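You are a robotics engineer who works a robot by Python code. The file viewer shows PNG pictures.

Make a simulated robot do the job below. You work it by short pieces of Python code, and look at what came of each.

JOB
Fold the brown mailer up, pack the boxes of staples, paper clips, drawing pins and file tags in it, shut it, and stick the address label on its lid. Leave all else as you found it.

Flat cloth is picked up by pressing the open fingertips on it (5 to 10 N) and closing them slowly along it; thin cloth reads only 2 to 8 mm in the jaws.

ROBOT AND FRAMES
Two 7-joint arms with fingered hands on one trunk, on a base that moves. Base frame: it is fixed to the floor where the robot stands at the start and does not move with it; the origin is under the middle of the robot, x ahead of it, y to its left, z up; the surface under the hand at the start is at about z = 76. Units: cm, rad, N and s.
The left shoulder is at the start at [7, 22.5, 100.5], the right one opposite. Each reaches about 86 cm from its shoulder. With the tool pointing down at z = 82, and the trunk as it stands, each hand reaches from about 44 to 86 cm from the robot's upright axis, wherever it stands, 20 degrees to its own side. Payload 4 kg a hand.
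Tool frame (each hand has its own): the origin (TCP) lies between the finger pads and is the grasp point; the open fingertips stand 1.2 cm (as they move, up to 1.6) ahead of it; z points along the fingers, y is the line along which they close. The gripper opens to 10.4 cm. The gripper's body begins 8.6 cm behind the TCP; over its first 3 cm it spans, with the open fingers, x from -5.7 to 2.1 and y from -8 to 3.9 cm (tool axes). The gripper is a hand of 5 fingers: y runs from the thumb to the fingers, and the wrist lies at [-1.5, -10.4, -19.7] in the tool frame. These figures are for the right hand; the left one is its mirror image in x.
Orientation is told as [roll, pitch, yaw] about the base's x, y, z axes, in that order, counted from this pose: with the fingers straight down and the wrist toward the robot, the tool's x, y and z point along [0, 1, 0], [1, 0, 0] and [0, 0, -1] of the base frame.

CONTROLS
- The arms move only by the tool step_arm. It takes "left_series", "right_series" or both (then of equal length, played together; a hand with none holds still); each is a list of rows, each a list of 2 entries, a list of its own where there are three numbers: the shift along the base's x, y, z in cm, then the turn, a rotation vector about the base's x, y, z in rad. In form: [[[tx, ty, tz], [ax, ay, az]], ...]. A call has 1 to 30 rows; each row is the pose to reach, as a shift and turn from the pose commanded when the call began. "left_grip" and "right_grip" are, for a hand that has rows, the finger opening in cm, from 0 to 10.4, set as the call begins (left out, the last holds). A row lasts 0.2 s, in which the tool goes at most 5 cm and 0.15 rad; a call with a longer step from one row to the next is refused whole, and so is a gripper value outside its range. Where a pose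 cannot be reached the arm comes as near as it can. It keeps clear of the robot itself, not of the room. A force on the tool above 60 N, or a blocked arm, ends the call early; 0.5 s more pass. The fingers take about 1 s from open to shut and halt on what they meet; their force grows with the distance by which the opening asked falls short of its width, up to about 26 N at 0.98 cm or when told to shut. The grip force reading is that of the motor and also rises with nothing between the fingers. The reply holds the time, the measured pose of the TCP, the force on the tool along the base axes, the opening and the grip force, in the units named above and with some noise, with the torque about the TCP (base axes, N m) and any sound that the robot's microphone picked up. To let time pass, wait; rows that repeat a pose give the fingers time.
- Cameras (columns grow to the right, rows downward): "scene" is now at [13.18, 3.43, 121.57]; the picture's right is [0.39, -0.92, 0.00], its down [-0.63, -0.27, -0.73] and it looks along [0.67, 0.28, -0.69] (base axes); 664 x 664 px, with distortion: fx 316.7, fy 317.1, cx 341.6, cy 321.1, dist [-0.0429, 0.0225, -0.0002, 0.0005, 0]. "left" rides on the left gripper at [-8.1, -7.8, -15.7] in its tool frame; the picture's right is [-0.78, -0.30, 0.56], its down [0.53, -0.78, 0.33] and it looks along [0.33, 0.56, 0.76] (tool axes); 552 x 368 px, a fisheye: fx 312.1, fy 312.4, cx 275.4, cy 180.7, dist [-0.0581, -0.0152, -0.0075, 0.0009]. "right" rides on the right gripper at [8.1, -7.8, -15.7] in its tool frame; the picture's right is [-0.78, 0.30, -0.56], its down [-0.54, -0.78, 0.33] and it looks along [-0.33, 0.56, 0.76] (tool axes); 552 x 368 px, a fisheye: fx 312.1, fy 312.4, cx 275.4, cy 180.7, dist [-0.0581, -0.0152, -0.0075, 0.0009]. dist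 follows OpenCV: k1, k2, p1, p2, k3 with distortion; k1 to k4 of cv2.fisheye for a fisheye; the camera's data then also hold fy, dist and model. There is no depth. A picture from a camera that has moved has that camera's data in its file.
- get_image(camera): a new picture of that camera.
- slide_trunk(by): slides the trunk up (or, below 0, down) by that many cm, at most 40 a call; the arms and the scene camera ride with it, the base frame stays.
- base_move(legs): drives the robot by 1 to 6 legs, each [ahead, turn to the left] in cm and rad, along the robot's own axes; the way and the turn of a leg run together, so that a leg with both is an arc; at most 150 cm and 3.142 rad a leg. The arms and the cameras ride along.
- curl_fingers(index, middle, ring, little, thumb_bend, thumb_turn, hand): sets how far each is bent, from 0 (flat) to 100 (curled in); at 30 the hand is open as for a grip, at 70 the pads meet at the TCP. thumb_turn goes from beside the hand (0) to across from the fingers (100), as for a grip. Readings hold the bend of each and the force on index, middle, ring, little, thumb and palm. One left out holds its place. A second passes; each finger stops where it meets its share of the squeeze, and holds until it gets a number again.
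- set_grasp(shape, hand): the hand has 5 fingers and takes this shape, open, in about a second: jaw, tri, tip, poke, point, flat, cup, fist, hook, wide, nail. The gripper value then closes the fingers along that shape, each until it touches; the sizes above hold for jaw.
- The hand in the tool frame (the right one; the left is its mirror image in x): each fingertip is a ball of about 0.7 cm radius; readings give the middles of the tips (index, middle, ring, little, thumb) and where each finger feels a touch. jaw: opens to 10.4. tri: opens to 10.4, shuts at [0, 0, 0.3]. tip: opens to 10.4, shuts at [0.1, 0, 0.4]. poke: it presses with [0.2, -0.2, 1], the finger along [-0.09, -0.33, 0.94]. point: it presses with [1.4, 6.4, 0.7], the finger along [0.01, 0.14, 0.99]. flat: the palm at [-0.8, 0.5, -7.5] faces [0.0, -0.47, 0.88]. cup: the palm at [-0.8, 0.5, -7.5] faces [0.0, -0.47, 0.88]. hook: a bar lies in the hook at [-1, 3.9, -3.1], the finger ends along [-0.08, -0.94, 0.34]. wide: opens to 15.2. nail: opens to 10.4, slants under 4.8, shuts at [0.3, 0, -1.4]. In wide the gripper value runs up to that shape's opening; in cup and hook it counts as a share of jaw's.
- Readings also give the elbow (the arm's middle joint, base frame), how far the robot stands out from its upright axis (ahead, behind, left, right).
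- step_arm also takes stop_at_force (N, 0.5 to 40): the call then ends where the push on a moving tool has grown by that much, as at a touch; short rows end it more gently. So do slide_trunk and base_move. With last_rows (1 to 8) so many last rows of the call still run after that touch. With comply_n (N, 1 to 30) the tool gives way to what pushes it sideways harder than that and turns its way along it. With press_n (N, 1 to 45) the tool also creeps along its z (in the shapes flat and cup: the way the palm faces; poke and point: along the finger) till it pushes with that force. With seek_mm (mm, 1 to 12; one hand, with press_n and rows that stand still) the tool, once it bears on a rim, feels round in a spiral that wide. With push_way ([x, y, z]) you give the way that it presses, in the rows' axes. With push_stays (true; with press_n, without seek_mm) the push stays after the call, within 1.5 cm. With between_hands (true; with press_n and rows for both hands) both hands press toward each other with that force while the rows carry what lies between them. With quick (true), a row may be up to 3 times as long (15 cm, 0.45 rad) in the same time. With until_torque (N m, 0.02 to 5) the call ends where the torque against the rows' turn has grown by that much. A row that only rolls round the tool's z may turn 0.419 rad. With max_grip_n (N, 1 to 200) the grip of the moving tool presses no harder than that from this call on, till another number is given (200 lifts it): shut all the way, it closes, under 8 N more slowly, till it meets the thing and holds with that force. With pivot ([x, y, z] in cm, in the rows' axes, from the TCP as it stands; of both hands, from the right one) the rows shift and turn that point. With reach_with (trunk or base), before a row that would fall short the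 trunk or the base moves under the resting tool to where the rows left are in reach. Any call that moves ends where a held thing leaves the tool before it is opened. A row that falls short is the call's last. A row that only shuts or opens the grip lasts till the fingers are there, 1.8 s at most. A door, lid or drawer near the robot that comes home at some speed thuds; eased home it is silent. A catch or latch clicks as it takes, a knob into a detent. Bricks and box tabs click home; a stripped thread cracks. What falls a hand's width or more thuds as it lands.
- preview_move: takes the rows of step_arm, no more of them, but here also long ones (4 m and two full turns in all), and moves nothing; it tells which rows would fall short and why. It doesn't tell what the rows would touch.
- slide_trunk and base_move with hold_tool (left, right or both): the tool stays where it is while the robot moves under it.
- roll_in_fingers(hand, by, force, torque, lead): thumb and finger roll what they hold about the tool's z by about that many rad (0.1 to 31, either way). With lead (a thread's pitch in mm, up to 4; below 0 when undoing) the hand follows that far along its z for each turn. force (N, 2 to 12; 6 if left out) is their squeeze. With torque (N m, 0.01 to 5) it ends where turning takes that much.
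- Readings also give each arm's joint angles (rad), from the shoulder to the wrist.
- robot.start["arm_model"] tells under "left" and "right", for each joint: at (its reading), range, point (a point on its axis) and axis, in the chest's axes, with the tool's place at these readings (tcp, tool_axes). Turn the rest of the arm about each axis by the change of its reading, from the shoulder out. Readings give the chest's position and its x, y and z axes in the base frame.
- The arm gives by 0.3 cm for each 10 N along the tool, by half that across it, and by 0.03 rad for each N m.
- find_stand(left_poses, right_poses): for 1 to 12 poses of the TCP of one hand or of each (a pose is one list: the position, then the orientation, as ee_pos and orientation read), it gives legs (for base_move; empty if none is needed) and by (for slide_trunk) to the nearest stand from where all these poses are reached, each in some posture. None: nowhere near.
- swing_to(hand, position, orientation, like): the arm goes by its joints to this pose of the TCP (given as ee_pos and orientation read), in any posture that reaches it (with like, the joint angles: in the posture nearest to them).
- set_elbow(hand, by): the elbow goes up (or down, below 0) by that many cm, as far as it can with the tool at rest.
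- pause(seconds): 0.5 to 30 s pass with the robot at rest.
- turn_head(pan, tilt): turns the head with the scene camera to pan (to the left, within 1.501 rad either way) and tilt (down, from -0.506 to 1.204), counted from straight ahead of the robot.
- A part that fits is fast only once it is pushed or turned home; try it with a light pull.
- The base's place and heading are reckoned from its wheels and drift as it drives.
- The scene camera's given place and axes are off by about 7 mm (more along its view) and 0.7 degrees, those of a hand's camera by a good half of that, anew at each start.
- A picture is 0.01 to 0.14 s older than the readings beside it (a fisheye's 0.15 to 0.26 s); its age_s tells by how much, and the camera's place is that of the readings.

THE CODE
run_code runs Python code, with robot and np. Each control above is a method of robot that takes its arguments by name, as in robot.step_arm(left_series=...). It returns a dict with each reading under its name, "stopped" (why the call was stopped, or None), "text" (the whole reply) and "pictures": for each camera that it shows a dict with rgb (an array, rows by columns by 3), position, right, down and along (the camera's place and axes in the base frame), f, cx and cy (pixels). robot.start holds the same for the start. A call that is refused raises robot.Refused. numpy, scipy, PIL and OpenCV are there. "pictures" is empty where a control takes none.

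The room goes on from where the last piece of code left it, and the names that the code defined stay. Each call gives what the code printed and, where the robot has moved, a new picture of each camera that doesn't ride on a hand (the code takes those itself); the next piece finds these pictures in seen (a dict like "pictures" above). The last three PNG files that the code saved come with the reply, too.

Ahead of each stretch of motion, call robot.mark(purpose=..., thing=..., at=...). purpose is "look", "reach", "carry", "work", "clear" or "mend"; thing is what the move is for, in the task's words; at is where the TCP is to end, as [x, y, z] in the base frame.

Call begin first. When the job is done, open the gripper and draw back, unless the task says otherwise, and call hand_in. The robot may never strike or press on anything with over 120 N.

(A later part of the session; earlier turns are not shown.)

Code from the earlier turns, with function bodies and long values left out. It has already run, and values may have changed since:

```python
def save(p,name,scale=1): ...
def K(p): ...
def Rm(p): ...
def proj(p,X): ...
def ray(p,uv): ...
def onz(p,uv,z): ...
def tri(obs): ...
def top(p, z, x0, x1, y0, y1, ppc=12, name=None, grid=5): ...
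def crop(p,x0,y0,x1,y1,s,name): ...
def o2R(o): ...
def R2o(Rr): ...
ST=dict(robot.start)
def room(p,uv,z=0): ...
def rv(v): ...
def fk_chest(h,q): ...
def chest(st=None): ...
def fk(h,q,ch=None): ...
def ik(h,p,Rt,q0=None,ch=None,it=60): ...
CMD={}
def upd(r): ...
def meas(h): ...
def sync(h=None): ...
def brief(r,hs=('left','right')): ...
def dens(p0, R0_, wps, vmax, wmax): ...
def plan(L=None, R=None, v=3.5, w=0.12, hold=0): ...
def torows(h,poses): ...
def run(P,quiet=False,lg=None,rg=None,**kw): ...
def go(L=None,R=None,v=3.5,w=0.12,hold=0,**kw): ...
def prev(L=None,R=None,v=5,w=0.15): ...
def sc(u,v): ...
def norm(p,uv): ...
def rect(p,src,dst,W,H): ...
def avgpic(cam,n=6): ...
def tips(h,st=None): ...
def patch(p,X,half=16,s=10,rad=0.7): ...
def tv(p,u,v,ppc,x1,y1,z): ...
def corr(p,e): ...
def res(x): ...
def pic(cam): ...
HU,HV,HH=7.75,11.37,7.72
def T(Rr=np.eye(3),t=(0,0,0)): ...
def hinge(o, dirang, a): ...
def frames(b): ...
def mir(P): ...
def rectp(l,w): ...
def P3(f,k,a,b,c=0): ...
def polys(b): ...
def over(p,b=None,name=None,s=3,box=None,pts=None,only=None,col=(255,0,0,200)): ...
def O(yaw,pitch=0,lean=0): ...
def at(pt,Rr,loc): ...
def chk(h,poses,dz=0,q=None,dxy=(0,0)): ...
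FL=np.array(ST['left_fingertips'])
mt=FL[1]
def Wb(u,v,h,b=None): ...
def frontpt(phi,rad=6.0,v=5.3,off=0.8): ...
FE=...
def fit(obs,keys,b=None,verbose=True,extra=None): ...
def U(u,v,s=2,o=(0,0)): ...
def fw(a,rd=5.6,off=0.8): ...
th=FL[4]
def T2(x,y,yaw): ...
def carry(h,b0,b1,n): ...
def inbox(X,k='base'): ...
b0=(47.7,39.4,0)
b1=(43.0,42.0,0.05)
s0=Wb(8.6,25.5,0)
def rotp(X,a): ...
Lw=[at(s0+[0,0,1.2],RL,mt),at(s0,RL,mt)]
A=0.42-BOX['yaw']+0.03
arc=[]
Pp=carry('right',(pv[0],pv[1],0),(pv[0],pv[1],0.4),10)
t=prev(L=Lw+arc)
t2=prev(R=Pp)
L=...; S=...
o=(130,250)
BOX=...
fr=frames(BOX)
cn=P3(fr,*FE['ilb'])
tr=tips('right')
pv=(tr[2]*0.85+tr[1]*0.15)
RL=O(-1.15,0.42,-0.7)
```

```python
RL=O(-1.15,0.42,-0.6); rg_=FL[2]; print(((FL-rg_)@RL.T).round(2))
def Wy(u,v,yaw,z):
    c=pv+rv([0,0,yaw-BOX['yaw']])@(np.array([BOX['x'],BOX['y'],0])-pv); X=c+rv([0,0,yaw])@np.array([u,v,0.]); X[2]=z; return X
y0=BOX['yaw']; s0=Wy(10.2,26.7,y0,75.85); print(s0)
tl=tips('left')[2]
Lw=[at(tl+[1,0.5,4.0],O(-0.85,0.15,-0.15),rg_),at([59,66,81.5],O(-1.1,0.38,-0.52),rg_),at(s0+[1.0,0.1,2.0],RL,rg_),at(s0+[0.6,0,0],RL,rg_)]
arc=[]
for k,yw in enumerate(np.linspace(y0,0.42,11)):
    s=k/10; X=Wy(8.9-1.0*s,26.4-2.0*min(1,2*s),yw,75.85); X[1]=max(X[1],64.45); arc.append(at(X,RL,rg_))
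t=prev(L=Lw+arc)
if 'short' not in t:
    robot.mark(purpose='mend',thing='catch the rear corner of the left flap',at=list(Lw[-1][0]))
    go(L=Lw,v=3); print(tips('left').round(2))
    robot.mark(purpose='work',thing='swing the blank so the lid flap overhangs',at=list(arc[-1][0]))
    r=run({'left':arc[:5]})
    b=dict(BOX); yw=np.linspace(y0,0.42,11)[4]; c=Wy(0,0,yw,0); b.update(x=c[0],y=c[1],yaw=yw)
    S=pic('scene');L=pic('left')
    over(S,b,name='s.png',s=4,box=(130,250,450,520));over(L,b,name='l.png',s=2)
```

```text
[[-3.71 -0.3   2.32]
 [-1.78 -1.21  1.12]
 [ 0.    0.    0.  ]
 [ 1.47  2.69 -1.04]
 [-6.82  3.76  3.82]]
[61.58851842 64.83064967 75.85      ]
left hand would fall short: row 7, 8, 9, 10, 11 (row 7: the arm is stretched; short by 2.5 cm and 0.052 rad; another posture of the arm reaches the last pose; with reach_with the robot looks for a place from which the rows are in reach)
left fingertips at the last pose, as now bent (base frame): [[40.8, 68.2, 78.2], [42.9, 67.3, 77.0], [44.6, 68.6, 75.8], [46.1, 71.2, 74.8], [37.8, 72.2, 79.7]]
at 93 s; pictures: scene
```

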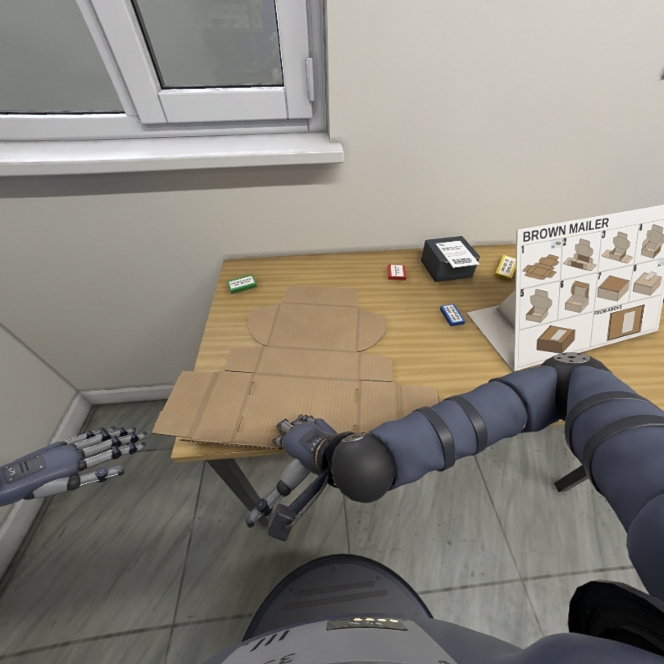

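```python
RL=O(-0.98,0.33,-0.6); print(((FL-rg_)@RL.T).round(2))
s0=Wy(10.0,26.7,y0,75.85)
Lw=[at(tl+[1,0.5,4.0],O(-0.85,0.15,-0.15),rg_),at([59,66,81.5],O(-0.95,0.3,-0.52),rg_),at(s0+[1.0,0.1,2.0],RL,rg_),at(s0+[0.5,0,0],RL,rg_)]
arc=[]
for k,yw in enumerate(np.linspace(y0,0.42,11)):
    s=k/10; X=Wy(9.1-1.0*s,26.4-2.0*min(1,2*s),yw,75.85); X[1]=max(X[1],64.45); arc.append(at(X,O(-0.98-0.15*s,0.33+0.08*s,-0.6),rg_))
t=prev(L=Lw+arc)
if 'short' not in t:
    robot.mark(purpose='mend',thing='catch the rear corner of the left flap',at=list(Lw[-1][0]))
    go(L=Lw,v=3); print(tips('left').round(2))
    robot.mark(purpose='work',thing='swing the blank so the lid flap overhangs',at=list(arc[-1][0]))
    r=run({'left':arc[:5]})
    b=dict(BOX); yw=np.linspace(y0,0.42,11)[4]; c=Wy(0,0,yw,0); b.update(x=c[0],y=c[1],yaw=yw)
    S=pic('scene');L=pic('left')
    over(S,b,name='s.png',s=4,box=(130,250,450,520));over(L,b,name='l.png',s=2)
```

```text
[[-3.49 -1.1   2.42]
 [-1.5  -1.58  1.08]
 [ 0.    0.    0.  ]
 [ 0.94  2.97 -0.87]
 [-7.15  2.25  4.37]]
every row is in reach
left fingertips at the last pose, as now bent (base frame): [[41.0, 68.1, 78.2], [43.1, 67.4, 77.0], [44.8, 68.7, 75.8], [46.2, 71.3, 74.8], [37.9, 72.1, 79.8]]
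t=95.5 stopped=None
 l p=[53.37, 70.31, 72.57] o=[-0.597, -0.331, -0.989] F=[0.1, 0.3, -0.2] T=[0.02, 0.02, 0.02] w=9.6 ff=[0.1, 0.1, 0.0, 0.1, 0.0, 0.0] q=[1.16, 0.74, -2.05, 0.53, 0.03, 1.51, 1.52]
 ! left joints allow a turn about the tool's z of: [0.0, -1.222]
[[58.28 63.77 78.29]
 [60.31 63.45 76.98]
 [61.79 64.88 75.87]
 [62.75 67.81 75.02]
 [54.64 67.15 80.23]]
t=97.0 stopped=None
 l p=[46.34, 72.67, 72.32] o=[-0.601, -0.363, -1.04] F=[1.9, 2.0, 0.5] T=[-0.06, 0.04, 0.21] w=9.6 ff=[0.1, 0.0, 2.8, 0.0, 0.1, 0.0] q=[1.17, 0.96, -2.05, 0.84, -0.03, 1.45, 1.42]
 ! left joints allow a turn about the tool's z of: [0.349, -1.222]
at 97 s; pictures: scene, s.png, l.png
```

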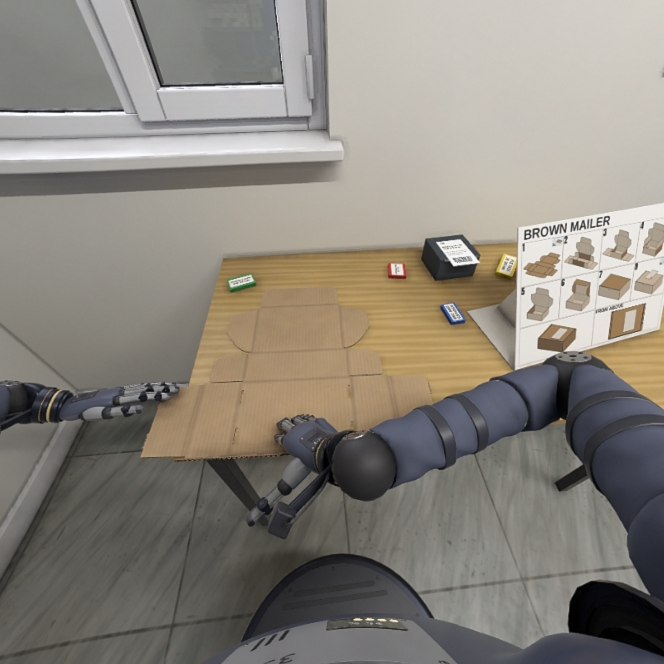

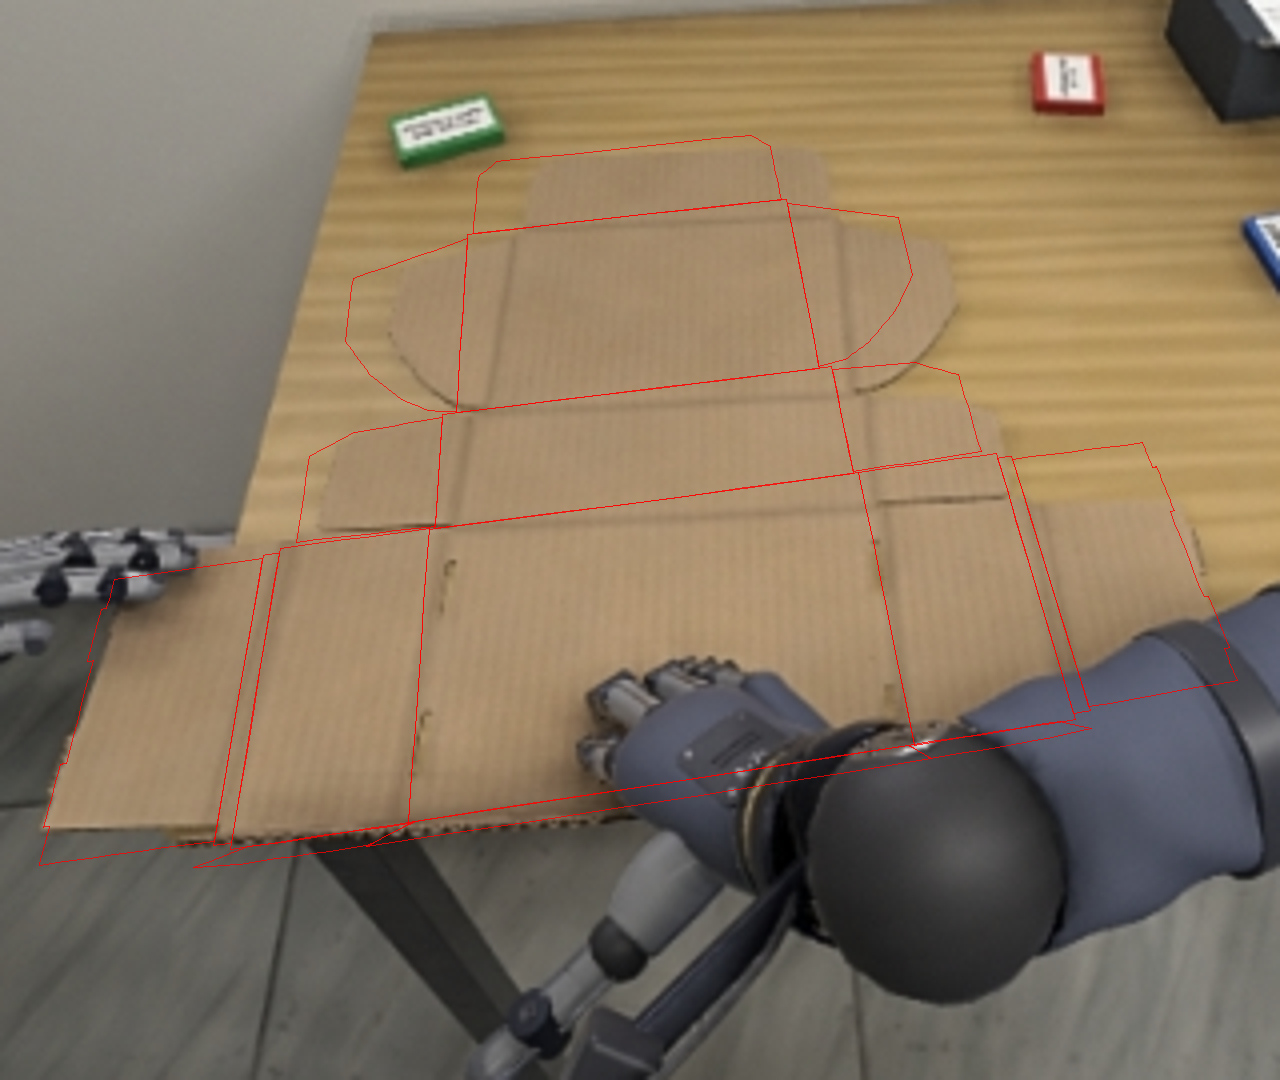

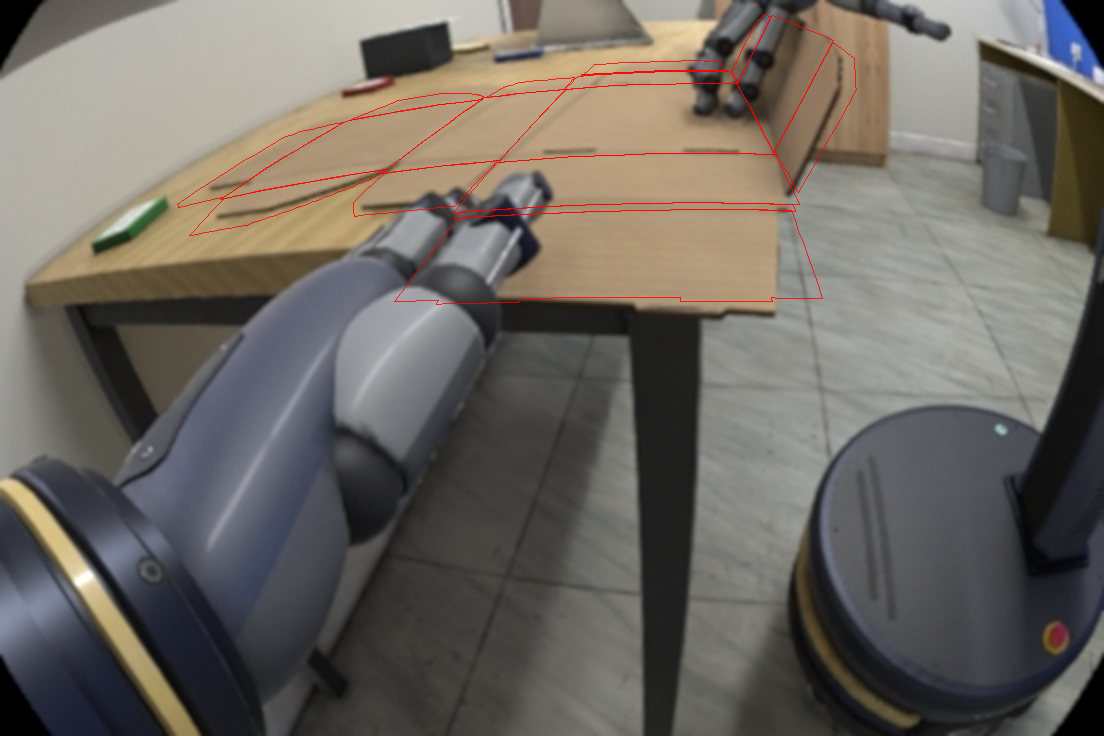

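```python
bA=dict(BOX); BOX.update(yaw=0.0)
BOX=fit([(S,'ilf',U(47,828,4,o)),(S,'hl',U(488,408,4,o)),(S,'hr',U(853,391,4,o)),(S,'ll',U(516,231,4,o)),(S,'lr',U(836,218,4,o)),(S,'sLB',U(446,587,4,o)),(S,'sLF',U(420,745,4,o)),(L,'sLB',U(568,152)),(L,'sLF',U(711,151))],['x','y','yaw'])
M=T2(BOX['x'],BOX['y'],BOX['yaw'])@np.linalg.inv(T2(bA['x'],bA['y'],bA['yaw']))
cr=np.linalg.solve(np.eye(2)-M[:2,:2],M[:2,3]); print('centre of turn',cr, 'L',inbox(tips('left')),'R',inbox(tips('right')))
for yw in (0.35,0.42,0.5):
    c=np.r_[cr,0]+rv([0,0,yw-BOX['yaw']])@np.array([BOX['x']-cr[0],BOX['y']-cr[1],0]); b=dict(BOX,x=c[0],y=c[1],yaw=yw); P_=polys(b)
    print(yw,c.round(1),'dust',P_['dL'][4:6,:2].round(1).tolist(),'tuck',P_['tuck'][1:5,:2].round(1).tolist())
```

```text
{'x': 46.334, 'y': 40.969, 'yaw': -0.025} res [1.7 1.  0.7 0.3 0.2 0.7 0.8 0.6 0.8]
centre of turn [40.7307961  34.29082071] L [[ 3.86 25.19  2.09]
 [ 5.9  24.78  0.82]
 [ 7.61 26.14 -0.09]
 [ 8.49 29.01 -1.23]
 [ 0.29 28.72  3.88]] R [[ -5.5    2.98   0.74]
 [ -3.46   2.31   0.55]
 [ -3.33   0.11   0.62]
 [ -2.69  -1.77   2.5 ]
 [-19.78   4.34   8.03]]
0.35 [43.5 42.6  0. ] dust [[58.3, 66.4], [63.2, 68.3]] tuck [[80.7, 45.5], [81.6, 47.1], [75.5, 63.6], [73.8, 64.3]]
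0.42 [42.9 42.7  0. ] dust [[56.0, 67.6], [60.8, 69.8]] tuck [[79.8, 48.2], [80.6, 49.9], [73.4, 66.0], [71.6, 66.5]]
0.5 [42.2 42.9  0. ] dust [[53.3, 68.7], [57.9, 71.3]] tuck [[78.5, 51.3], [79.2, 53.0], [70.8, 68.5], [69.0, 68.9]]
at 97 s; pictures: none, as the robot has not moved
```

```python
pv=np.r_[cr,76.]; y0=BOX['yaw']; arc=[]
for k,yw in enumerate(np.linspace(y0,0.32,8)[1:]):
    s=(k+1)/7; X=Wy(7.6,26.1-1.3*s,yw,75.95); arc.append(at(X,O(-1.04-0.14*s,0.36+0.05*s,-0.6),rg_))
t=prev(L=arc)
if 'short' not in t:
    r=run({'left':arc}); brief(r,['right'])
    c=Wy(0,0,0.32,0); BOX.update(x=c[0],y=c[1],yaw=0.32)
    S=pic('scene');L=pic('left'); o=(110,260)
    over(S,name='s.png',s=4,box=(110,260,450,540));over(L,name='l.png',s=2)
```

```text
every row is in reach
left fingertips at the last pose, as now bent (base frame): [[39.3, 68.2, 78.3], [41.4, 67.3, 77.1], [43.3, 68.4, 76.1], [44.7, 71.1, 74.9], [36.5, 72.3, 79.9]]
t=99.0 stopped=None
 l p=[36.12, 75.22, 72.01] o=[-0.603, -0.407, -1.181] F=[1.7, 2.4, -0.4] T=[-0.1, 0.11, 0.29] w=9.6 ff=[0.0, 1.6, 2.8, 0.0, 0.0, 0.0] q=[1.15, 1.14, -2.1, 1.05, -0.12, 1.5, 1.24]
 ! left joints allow a turn about the tool's z of: [4.712, -1.222]
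t=99.0 stopped=None
 r p=[35.07, 39.46, 76.78] o=[0.086, 0.0, 0.619] F=[-1.6, -1.6, 10.7] T=[0.27, -0.8, -0.04] w=14.03 ff=[0.9, 0.6, 9.6, 0.1, 0.0, 0.1] q=[1.02, 0.46, -1.72, 2.28, 0.34, -1.34, 1.33]
 ! left joints allow a turn about the tool's z of: [4.712, -1.222]
at 99 s; pictures: scene, s.png, l.png
```

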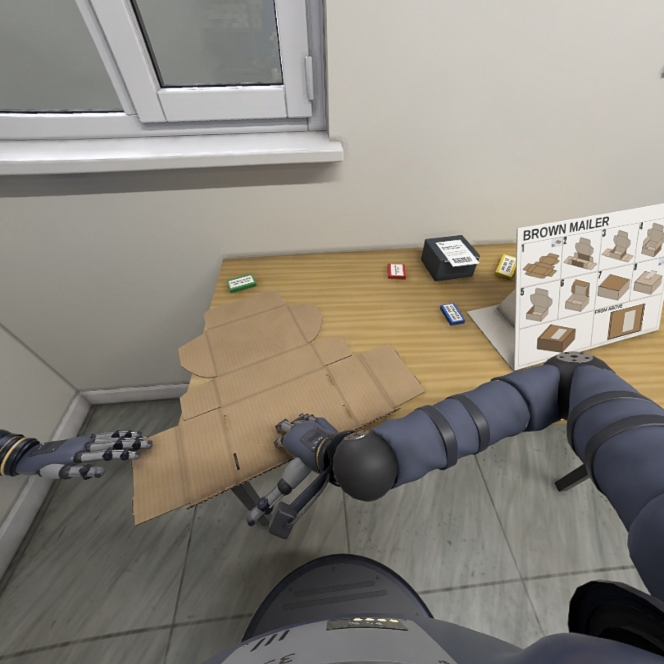

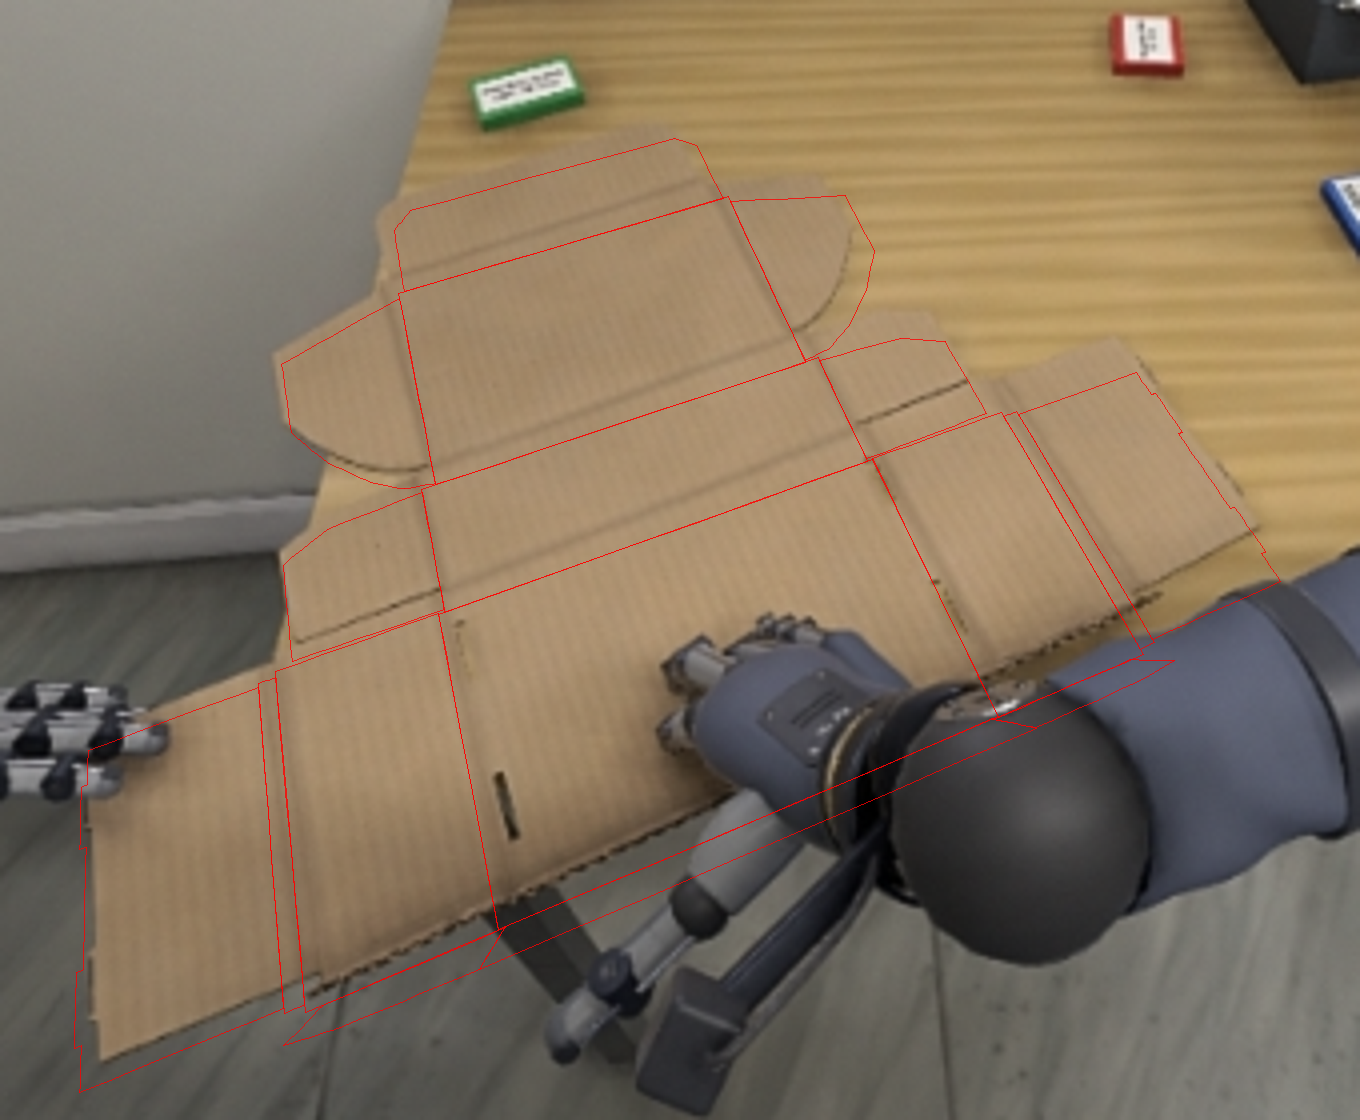

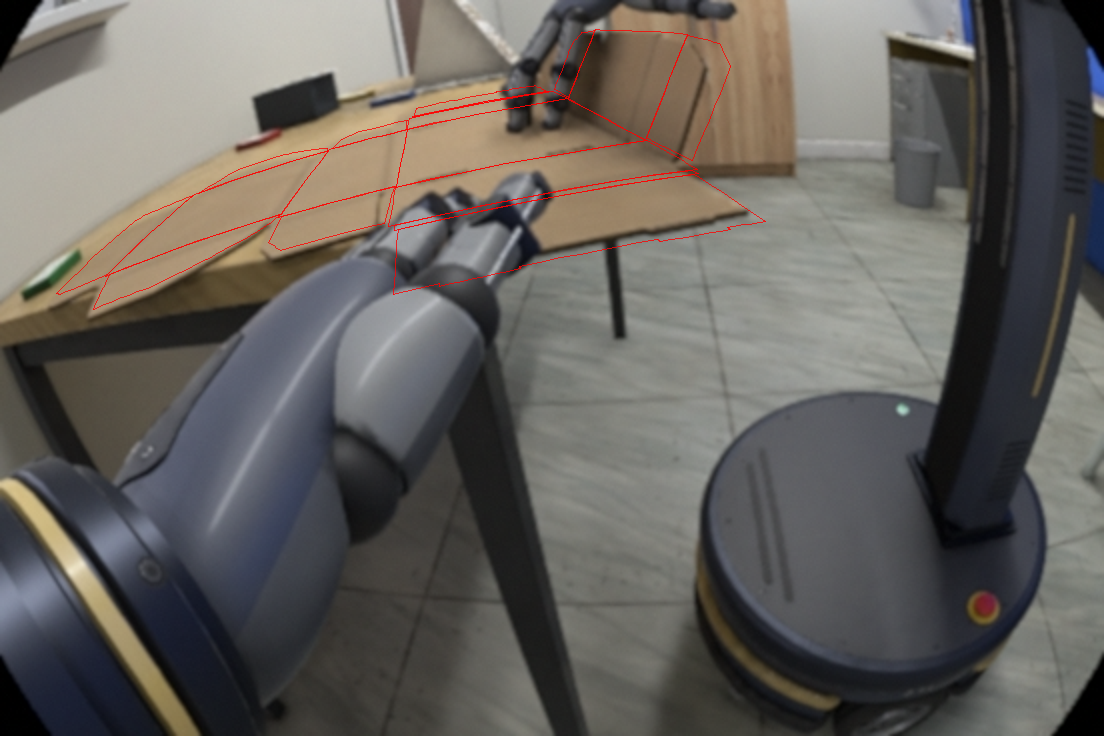

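```python
BOX=fit([(S,'hl',U(425,467,4,o)),(S,'hr',U(792,330,4,o)),(S,'ll',U(382,277,4,o)),(S,'lr',U(705,175,4,o)),(S,'sLB',U(463,645,4,o)),(S,'sLF',U(506,805,4,o)),(S,'irf',U(1259,528,4,o)),(S,'irb',U(1119,337,4,o)),(S,'sRF',U(952,608,4,o))],['x','y','yaw'])
print(polys(BOX)['dL'][:,:2].round(1).tolist(),P3(frames(BOX),*FE['ilb']))
sync(); YB=BOX['yaw']
RL0=O(-0.75,0.42,0); print(((FL-th)@RL0.T).round(2))
tl=tips('left')[4]; eu=rv([0,0,YB])@[1,0,0.]
s0=np.array([61.6,65.5,74.2]); print(inbox(s0))
Lw=[(CMD['left'][0]+2.5*eu+[0,0.3,0],CMD['left'][1]),at([50,73,79.5],O(-1.0,0.42,-0.4),th),at([59,71.5,75.5],O(-0.8,0.42,-0.05),th),at(s0+[0,2.5,-0.2],RL0,th),at(s0,RL0,th)]
t=prev(L=Lw)
if 'short' not in t:
    robot.mark(purpose='reach',thing='underside of the lid, to raise the back wall',at=list(Lw[-1][0]))
    go(L=Lw,v=3); print(tips('left').round(2))
    robot.mark(purpose='reach',thing='floor panel, to hold the blank',at=list(Wb(-8,-1,0.5)))
    p0,Rr=CMD['right']; rm=np.array(ST['right_fingertips'][1]); RH=O(YB+0.22,-0.03,0.075)
    r=go(R=[(p0+[0.3,0,1.5],Rr),at(Wb(0.5,0.5,1.9),RH,rm),at(Wb(0.5,0.5,1.1),RH,rm)],v=2)
    sync('right'); print(inbox(tips('right')))
    pc,Rc=CMD['right']; dz=76.85-tips('right')[1,2]
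    r=run({'right':[(pc+[0,0,dz],Rc)]*4},press_n=15,push_stays=True); print(inbox(tips('right')))
    S=pic('scene');L=pic('left')
    over(S,name='s.png',s=4,box=(110,260,450,540));over(L,name='l.png',s=2)
```

```text
{'x': 45.657, 'y': 42.565, 'yaw': 0.361} res [1.2 1.2 1.  0.9 0.6 0.5 0.4 1.3 1.2]
[[56.5, 57.8], [56.2, 59.4], [56.7, 61.3], [58.1, 64.0], [60.2, 66.6], [65.1, 68.6], [69.9, 62.9]] [42.68766542 70.7876401  76.2       ]
[[ 5.24 -0.93 -0.36]
 [ 7.55 -0.16 -0.56]
 [ 8.4   2.11 -0.45]
 [ 8.07  5.32 -0.2 ]
 [ 0.    0.    0.  ]]
[[23.02 15.82 -2.  ]]
every row is in reach
left fingertips at the last pose, as now bent (base frame): [[66.7, 64.4, 73.7], [69.1, 65.2, 73.9], [69.9, 67.6, 73.5], [69.6, 70.8, 74.0], [61.5, 65.4, 74.2]]
t=101.8 stopped=None
 l p=[61.96, 70.78, 67.49] o=[0.005, -0.418, -0.754] F=[0.1, -0.9, 0.1] T=[0.01, 0.01, -0.01] w=9.6 ff=[0.4, 0.0, 0.0, 0.0, 0.1, 0.0] q=[1.05, 0.94, -1.81, 1.04, 0.24, 0.56, 1.0]
 ! left joints allow a turn about the tool's z of: [0.873, -3.84]
[[66.8  64.66 73.71]
 [69.17 65.42 73.52]
 [69.93 67.78 73.65]
 [69.65 70.9  73.91]
 [61.57 65.6  74.07]]
t=103.2 stopped=None
 r p=[37.6, 39.8, 77.04] o=[0.072, 0.047, 0.578] F=[-2.9, -2.0, 5.8] T=[0.22, -0.48, 0.02] w=14.11 ff=[1.4, 3.5, 1.1, 0.0, 0.0, 0.0] q=[1.06, 0.43, -1.67, 2.2, 0.46, -1.34, 1.31]
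 ! right joints allow a turn about the tool's z of: [1.745, -1.047]
[[ -1.81   2.43   0.74]
 [  0.09   1.07   0.84]
 [ -0.74  -1.02   0.8 ]
 [ -0.56  -3.15   3.01]
 [-13.42   9.56   8.73]]
t=104.5 stopped=None
 r p=[37.63, 39.89, 76.7] o=[0.065, 0.015, 0.571] F=[-3.6, -2.8, 13.7] T=[0.27, -1.12, -0.13] w=14.15 ff=[0.3, 2.1, 11.3, 0.1, 0.0, 0.0] q=[1.04, 0.43, -1.69, 2.2, 0.4, -1.35, 1.32]
 ! right joints allow a turn about the tool's z of: [1.745, -1.047]
[[ -1.57   2.6    0.72]
 [  0.15   1.11   0.69]
 [ -0.85  -1.01   0.59]
 [ -0.59  -3.13   2.92]
 [-13.55   9.67   8.22]]
at 104 s; pictures: scene, s.png, l.png
```

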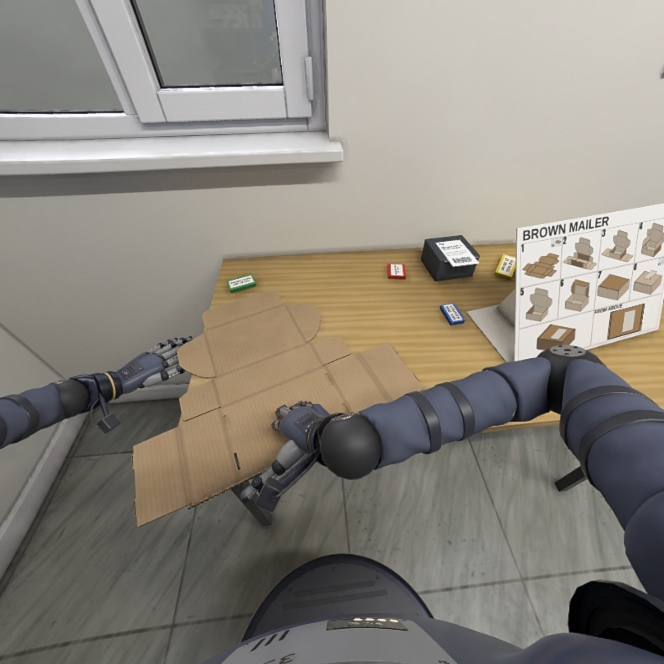

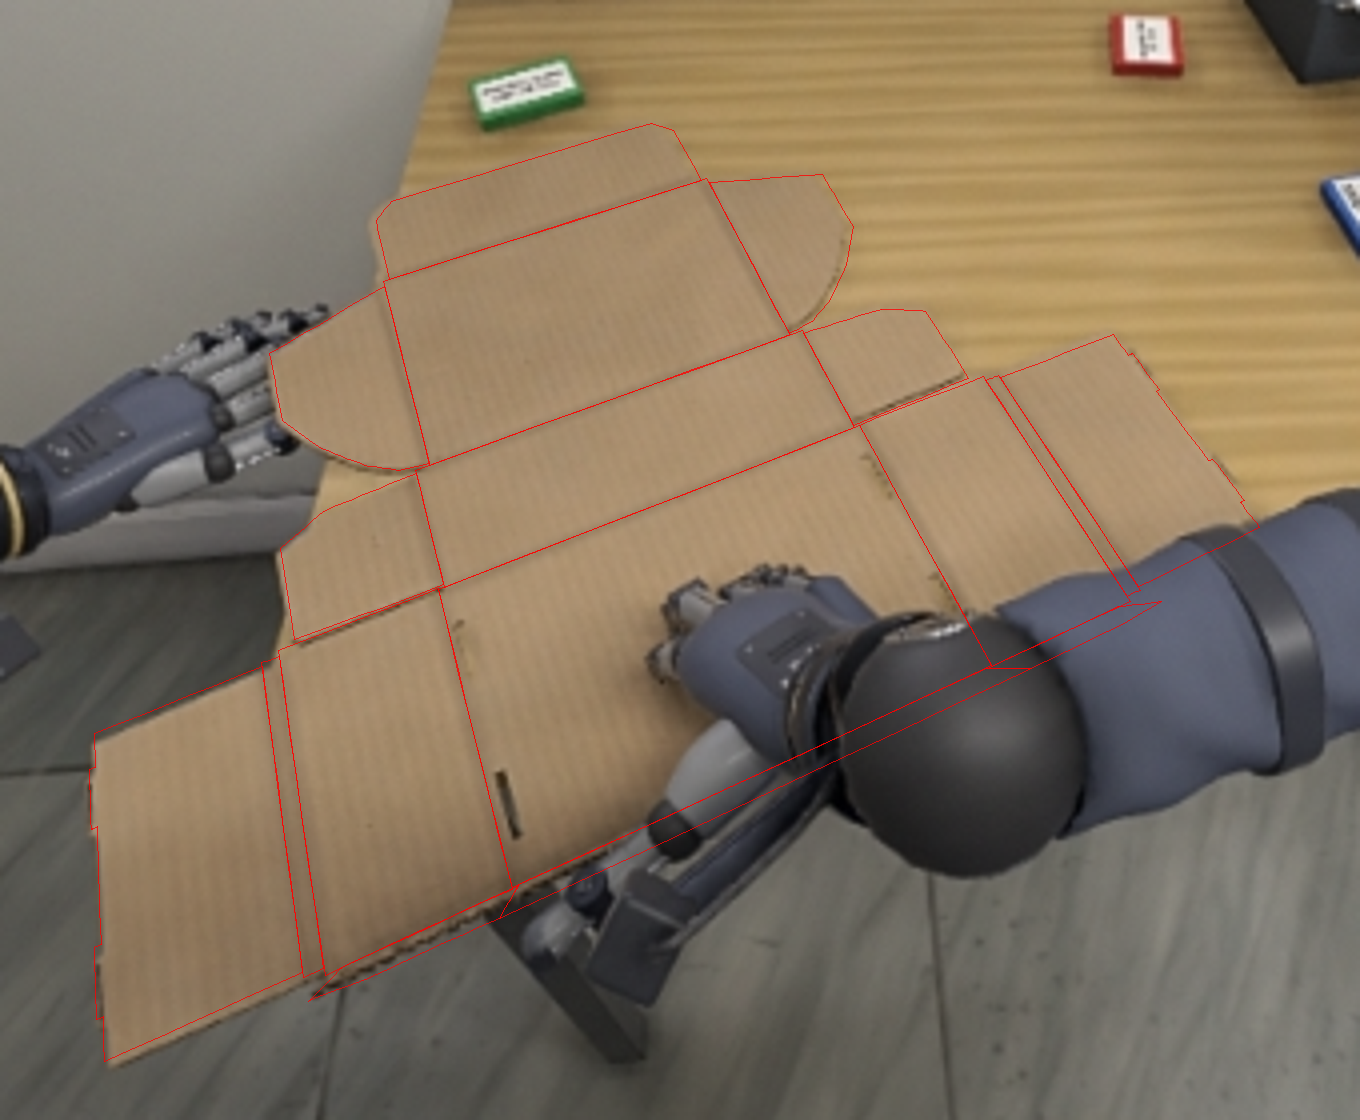

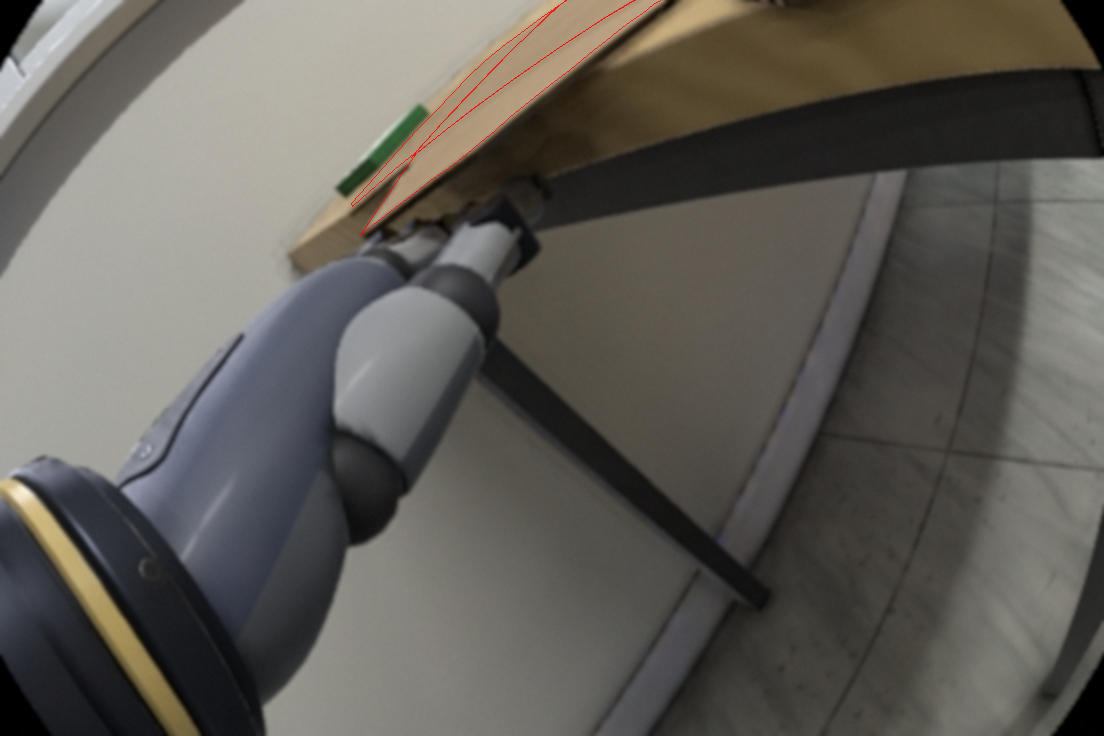

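```python
def backpt(phi,rad,v,off=0.85):
    a=np.radians(phi); return Wb(HU+rad*np.cos(a)+off*np.sin(a),v,rad*np.sin(a)-off*np.cos(a)-0.1)
def bw(phi,rad=10.8,v=8.6,off=0.85):
    yw=np.interp(phi,[20,60,100,140],[-0.85,-1.0,-1.12,-1.15]); pt=np.interp(phi,[20,100,140],[0.42,0.42,0.3])
    return at(backpt(phi,rad,v,off),O(yw,pt,0),th)
Lw=[at(Wb(23.0,15.9,1.2),RL0,th),at(Wb(22.7,12.6,2.7),O(-0.79,.42),th),bw(21,14.6,9.3),bw(35,12.8),bw(50,11.5),bw(65)]
rest=[bw(a) for a in(80,95,110,125,138)]
t=prev(L=Lw+rest)
if 'short' not in t:
    robot.mark(purpose='work',thing='fold the back wall up',at=list(rest[-1][0]))
    r=go(L=Lw,v=1.7,hold=1); brief(r,['right'])
    BOX.update(B=62,lid=6)
    S=pic('scene');L=pic('left')
    over(S,name='s.png',s=4,box=(110,240,450,540));over(L,name='l.png',s=2)
```

```text
every row is in reach
left fingertips at the last pose, as now bent (base frame): [[47.2, 47.9, 82.6], [49.7, 47.7, 82.8], [51.3, 49.5, 83.0], [52.3, 52.5, 83.6], [42.8, 50.6, 84.0]]
t=108.2 stopped=None
 l p=[56.31, 60.04, 79.04] o=[-0.006, -0.415, -1.014] F=[2.3, 0.3, 0.0] T=[-0.01, 0.21, 0.1] w=0.0 ff=[0.1, 0.1, 0.0, 0.0, 2.4, 0.0] q=[1.47, 1.09, -2.07, 1.6, -0.04, 0.43, 1.28]
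 ! left joints allow a turn about the tool's z of: [4.887, -3.316]
t=108.2 stopped=None
 r p=[37.84, 39.92, 76.55] o=[0.064, 0.012, 0.566] F=[0.0, -1.6, 12.7] T=[0.41, -0.95, -0.2] w=14.11 ff=[3.1, 4.6, 5.4, 0.0, 0.0, 0.0] q=[1.04, 0.43, -1.68, 2.2, 0.39, -1.34, 1.32]
 ! left joints allow a turn about the tool's z of: [4.887, -3.316]
at 108 s; pictures: scene, s.png, l.png
```

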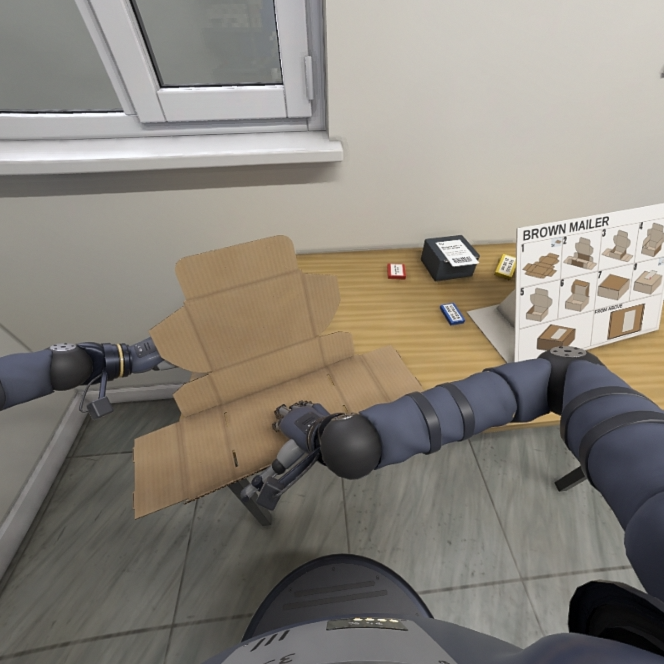

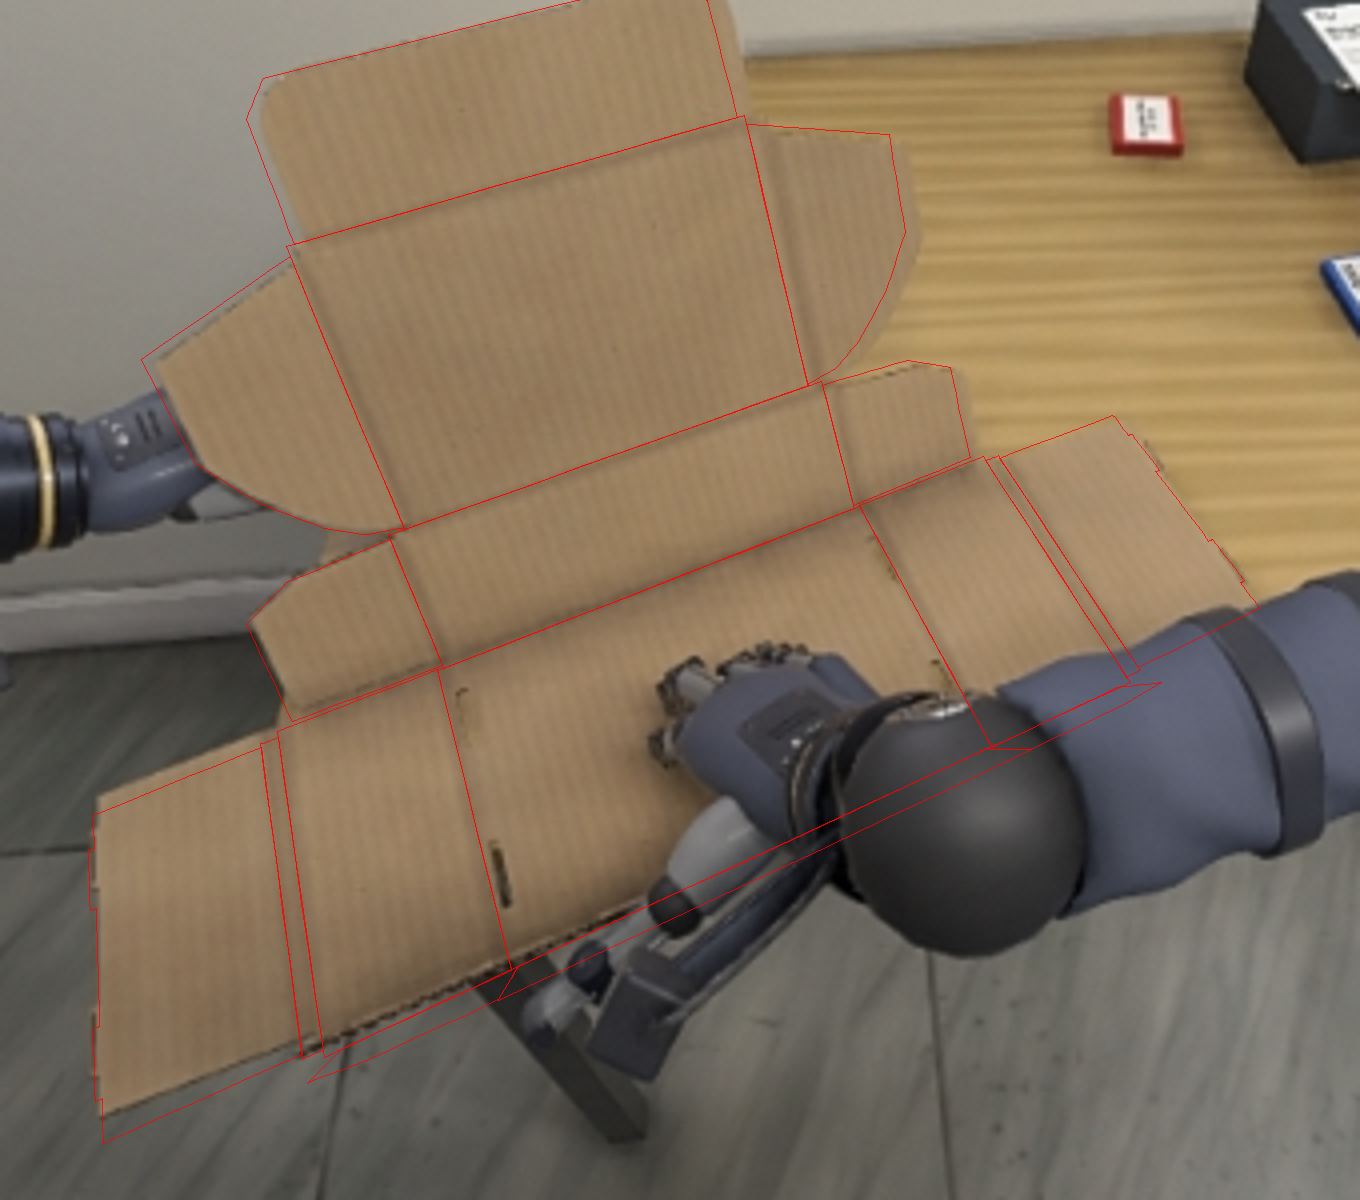

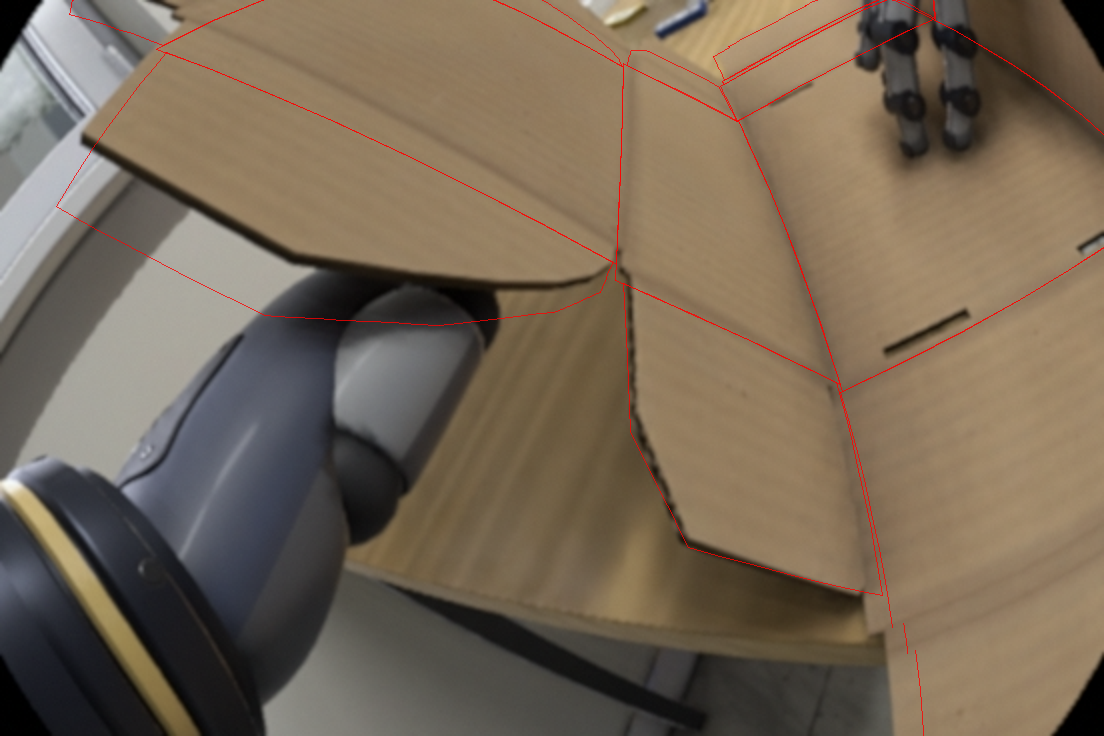

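```python
r=go(L=[bw(a) for a in(80,95,110,125)],v=2,hold=1); brief(r,['right'])
BOX.update(B=122,lid=9,dL=8)
S=pic('scene');L=pic('left');R=pic('right')
over(S,name='s.png',s=4,box=(110,240,450,540));over(L,name='l.png',s=2);over(R,name='r.png',s=2)
```

```text
t=110.5 stopped=None
 l p=[46.83, 56.32, 79.15] o=[0.002, -0.343, -1.141] F=[0.9, 1.0, 1.8] T=[-0.11, 0.08, 0.04] w=0.0 ff=[0.0, 0.1, 0.0, 0.0, 1.4, 0.0] q=[1.65, 1.2, -2.29, 1.94, -0.26, 0.29, 1.4]
 ! left joints allow a turn about the tool's z of: [4.712, -2.967]
t=110.5 stopped=None
 r p=[37.74, 39.81, 76.57] o=[0.062, 0.013, 0.57] F=[-0.8, -4.5, 13.4] T=[0.34, -1.01, -0.33] w=14.21 ff=[1.7, 1.6, 10.0, 0.0, 0.0, 0.0] q=[1.04, 0.44, -1.68, 2.2, 0.4, -1.34, 1.32]
 ! left joints allow a turn about the tool's z of: [4.712, -2.967]
at 110 s; pictures: scene, s.png, l.png, r.png
```

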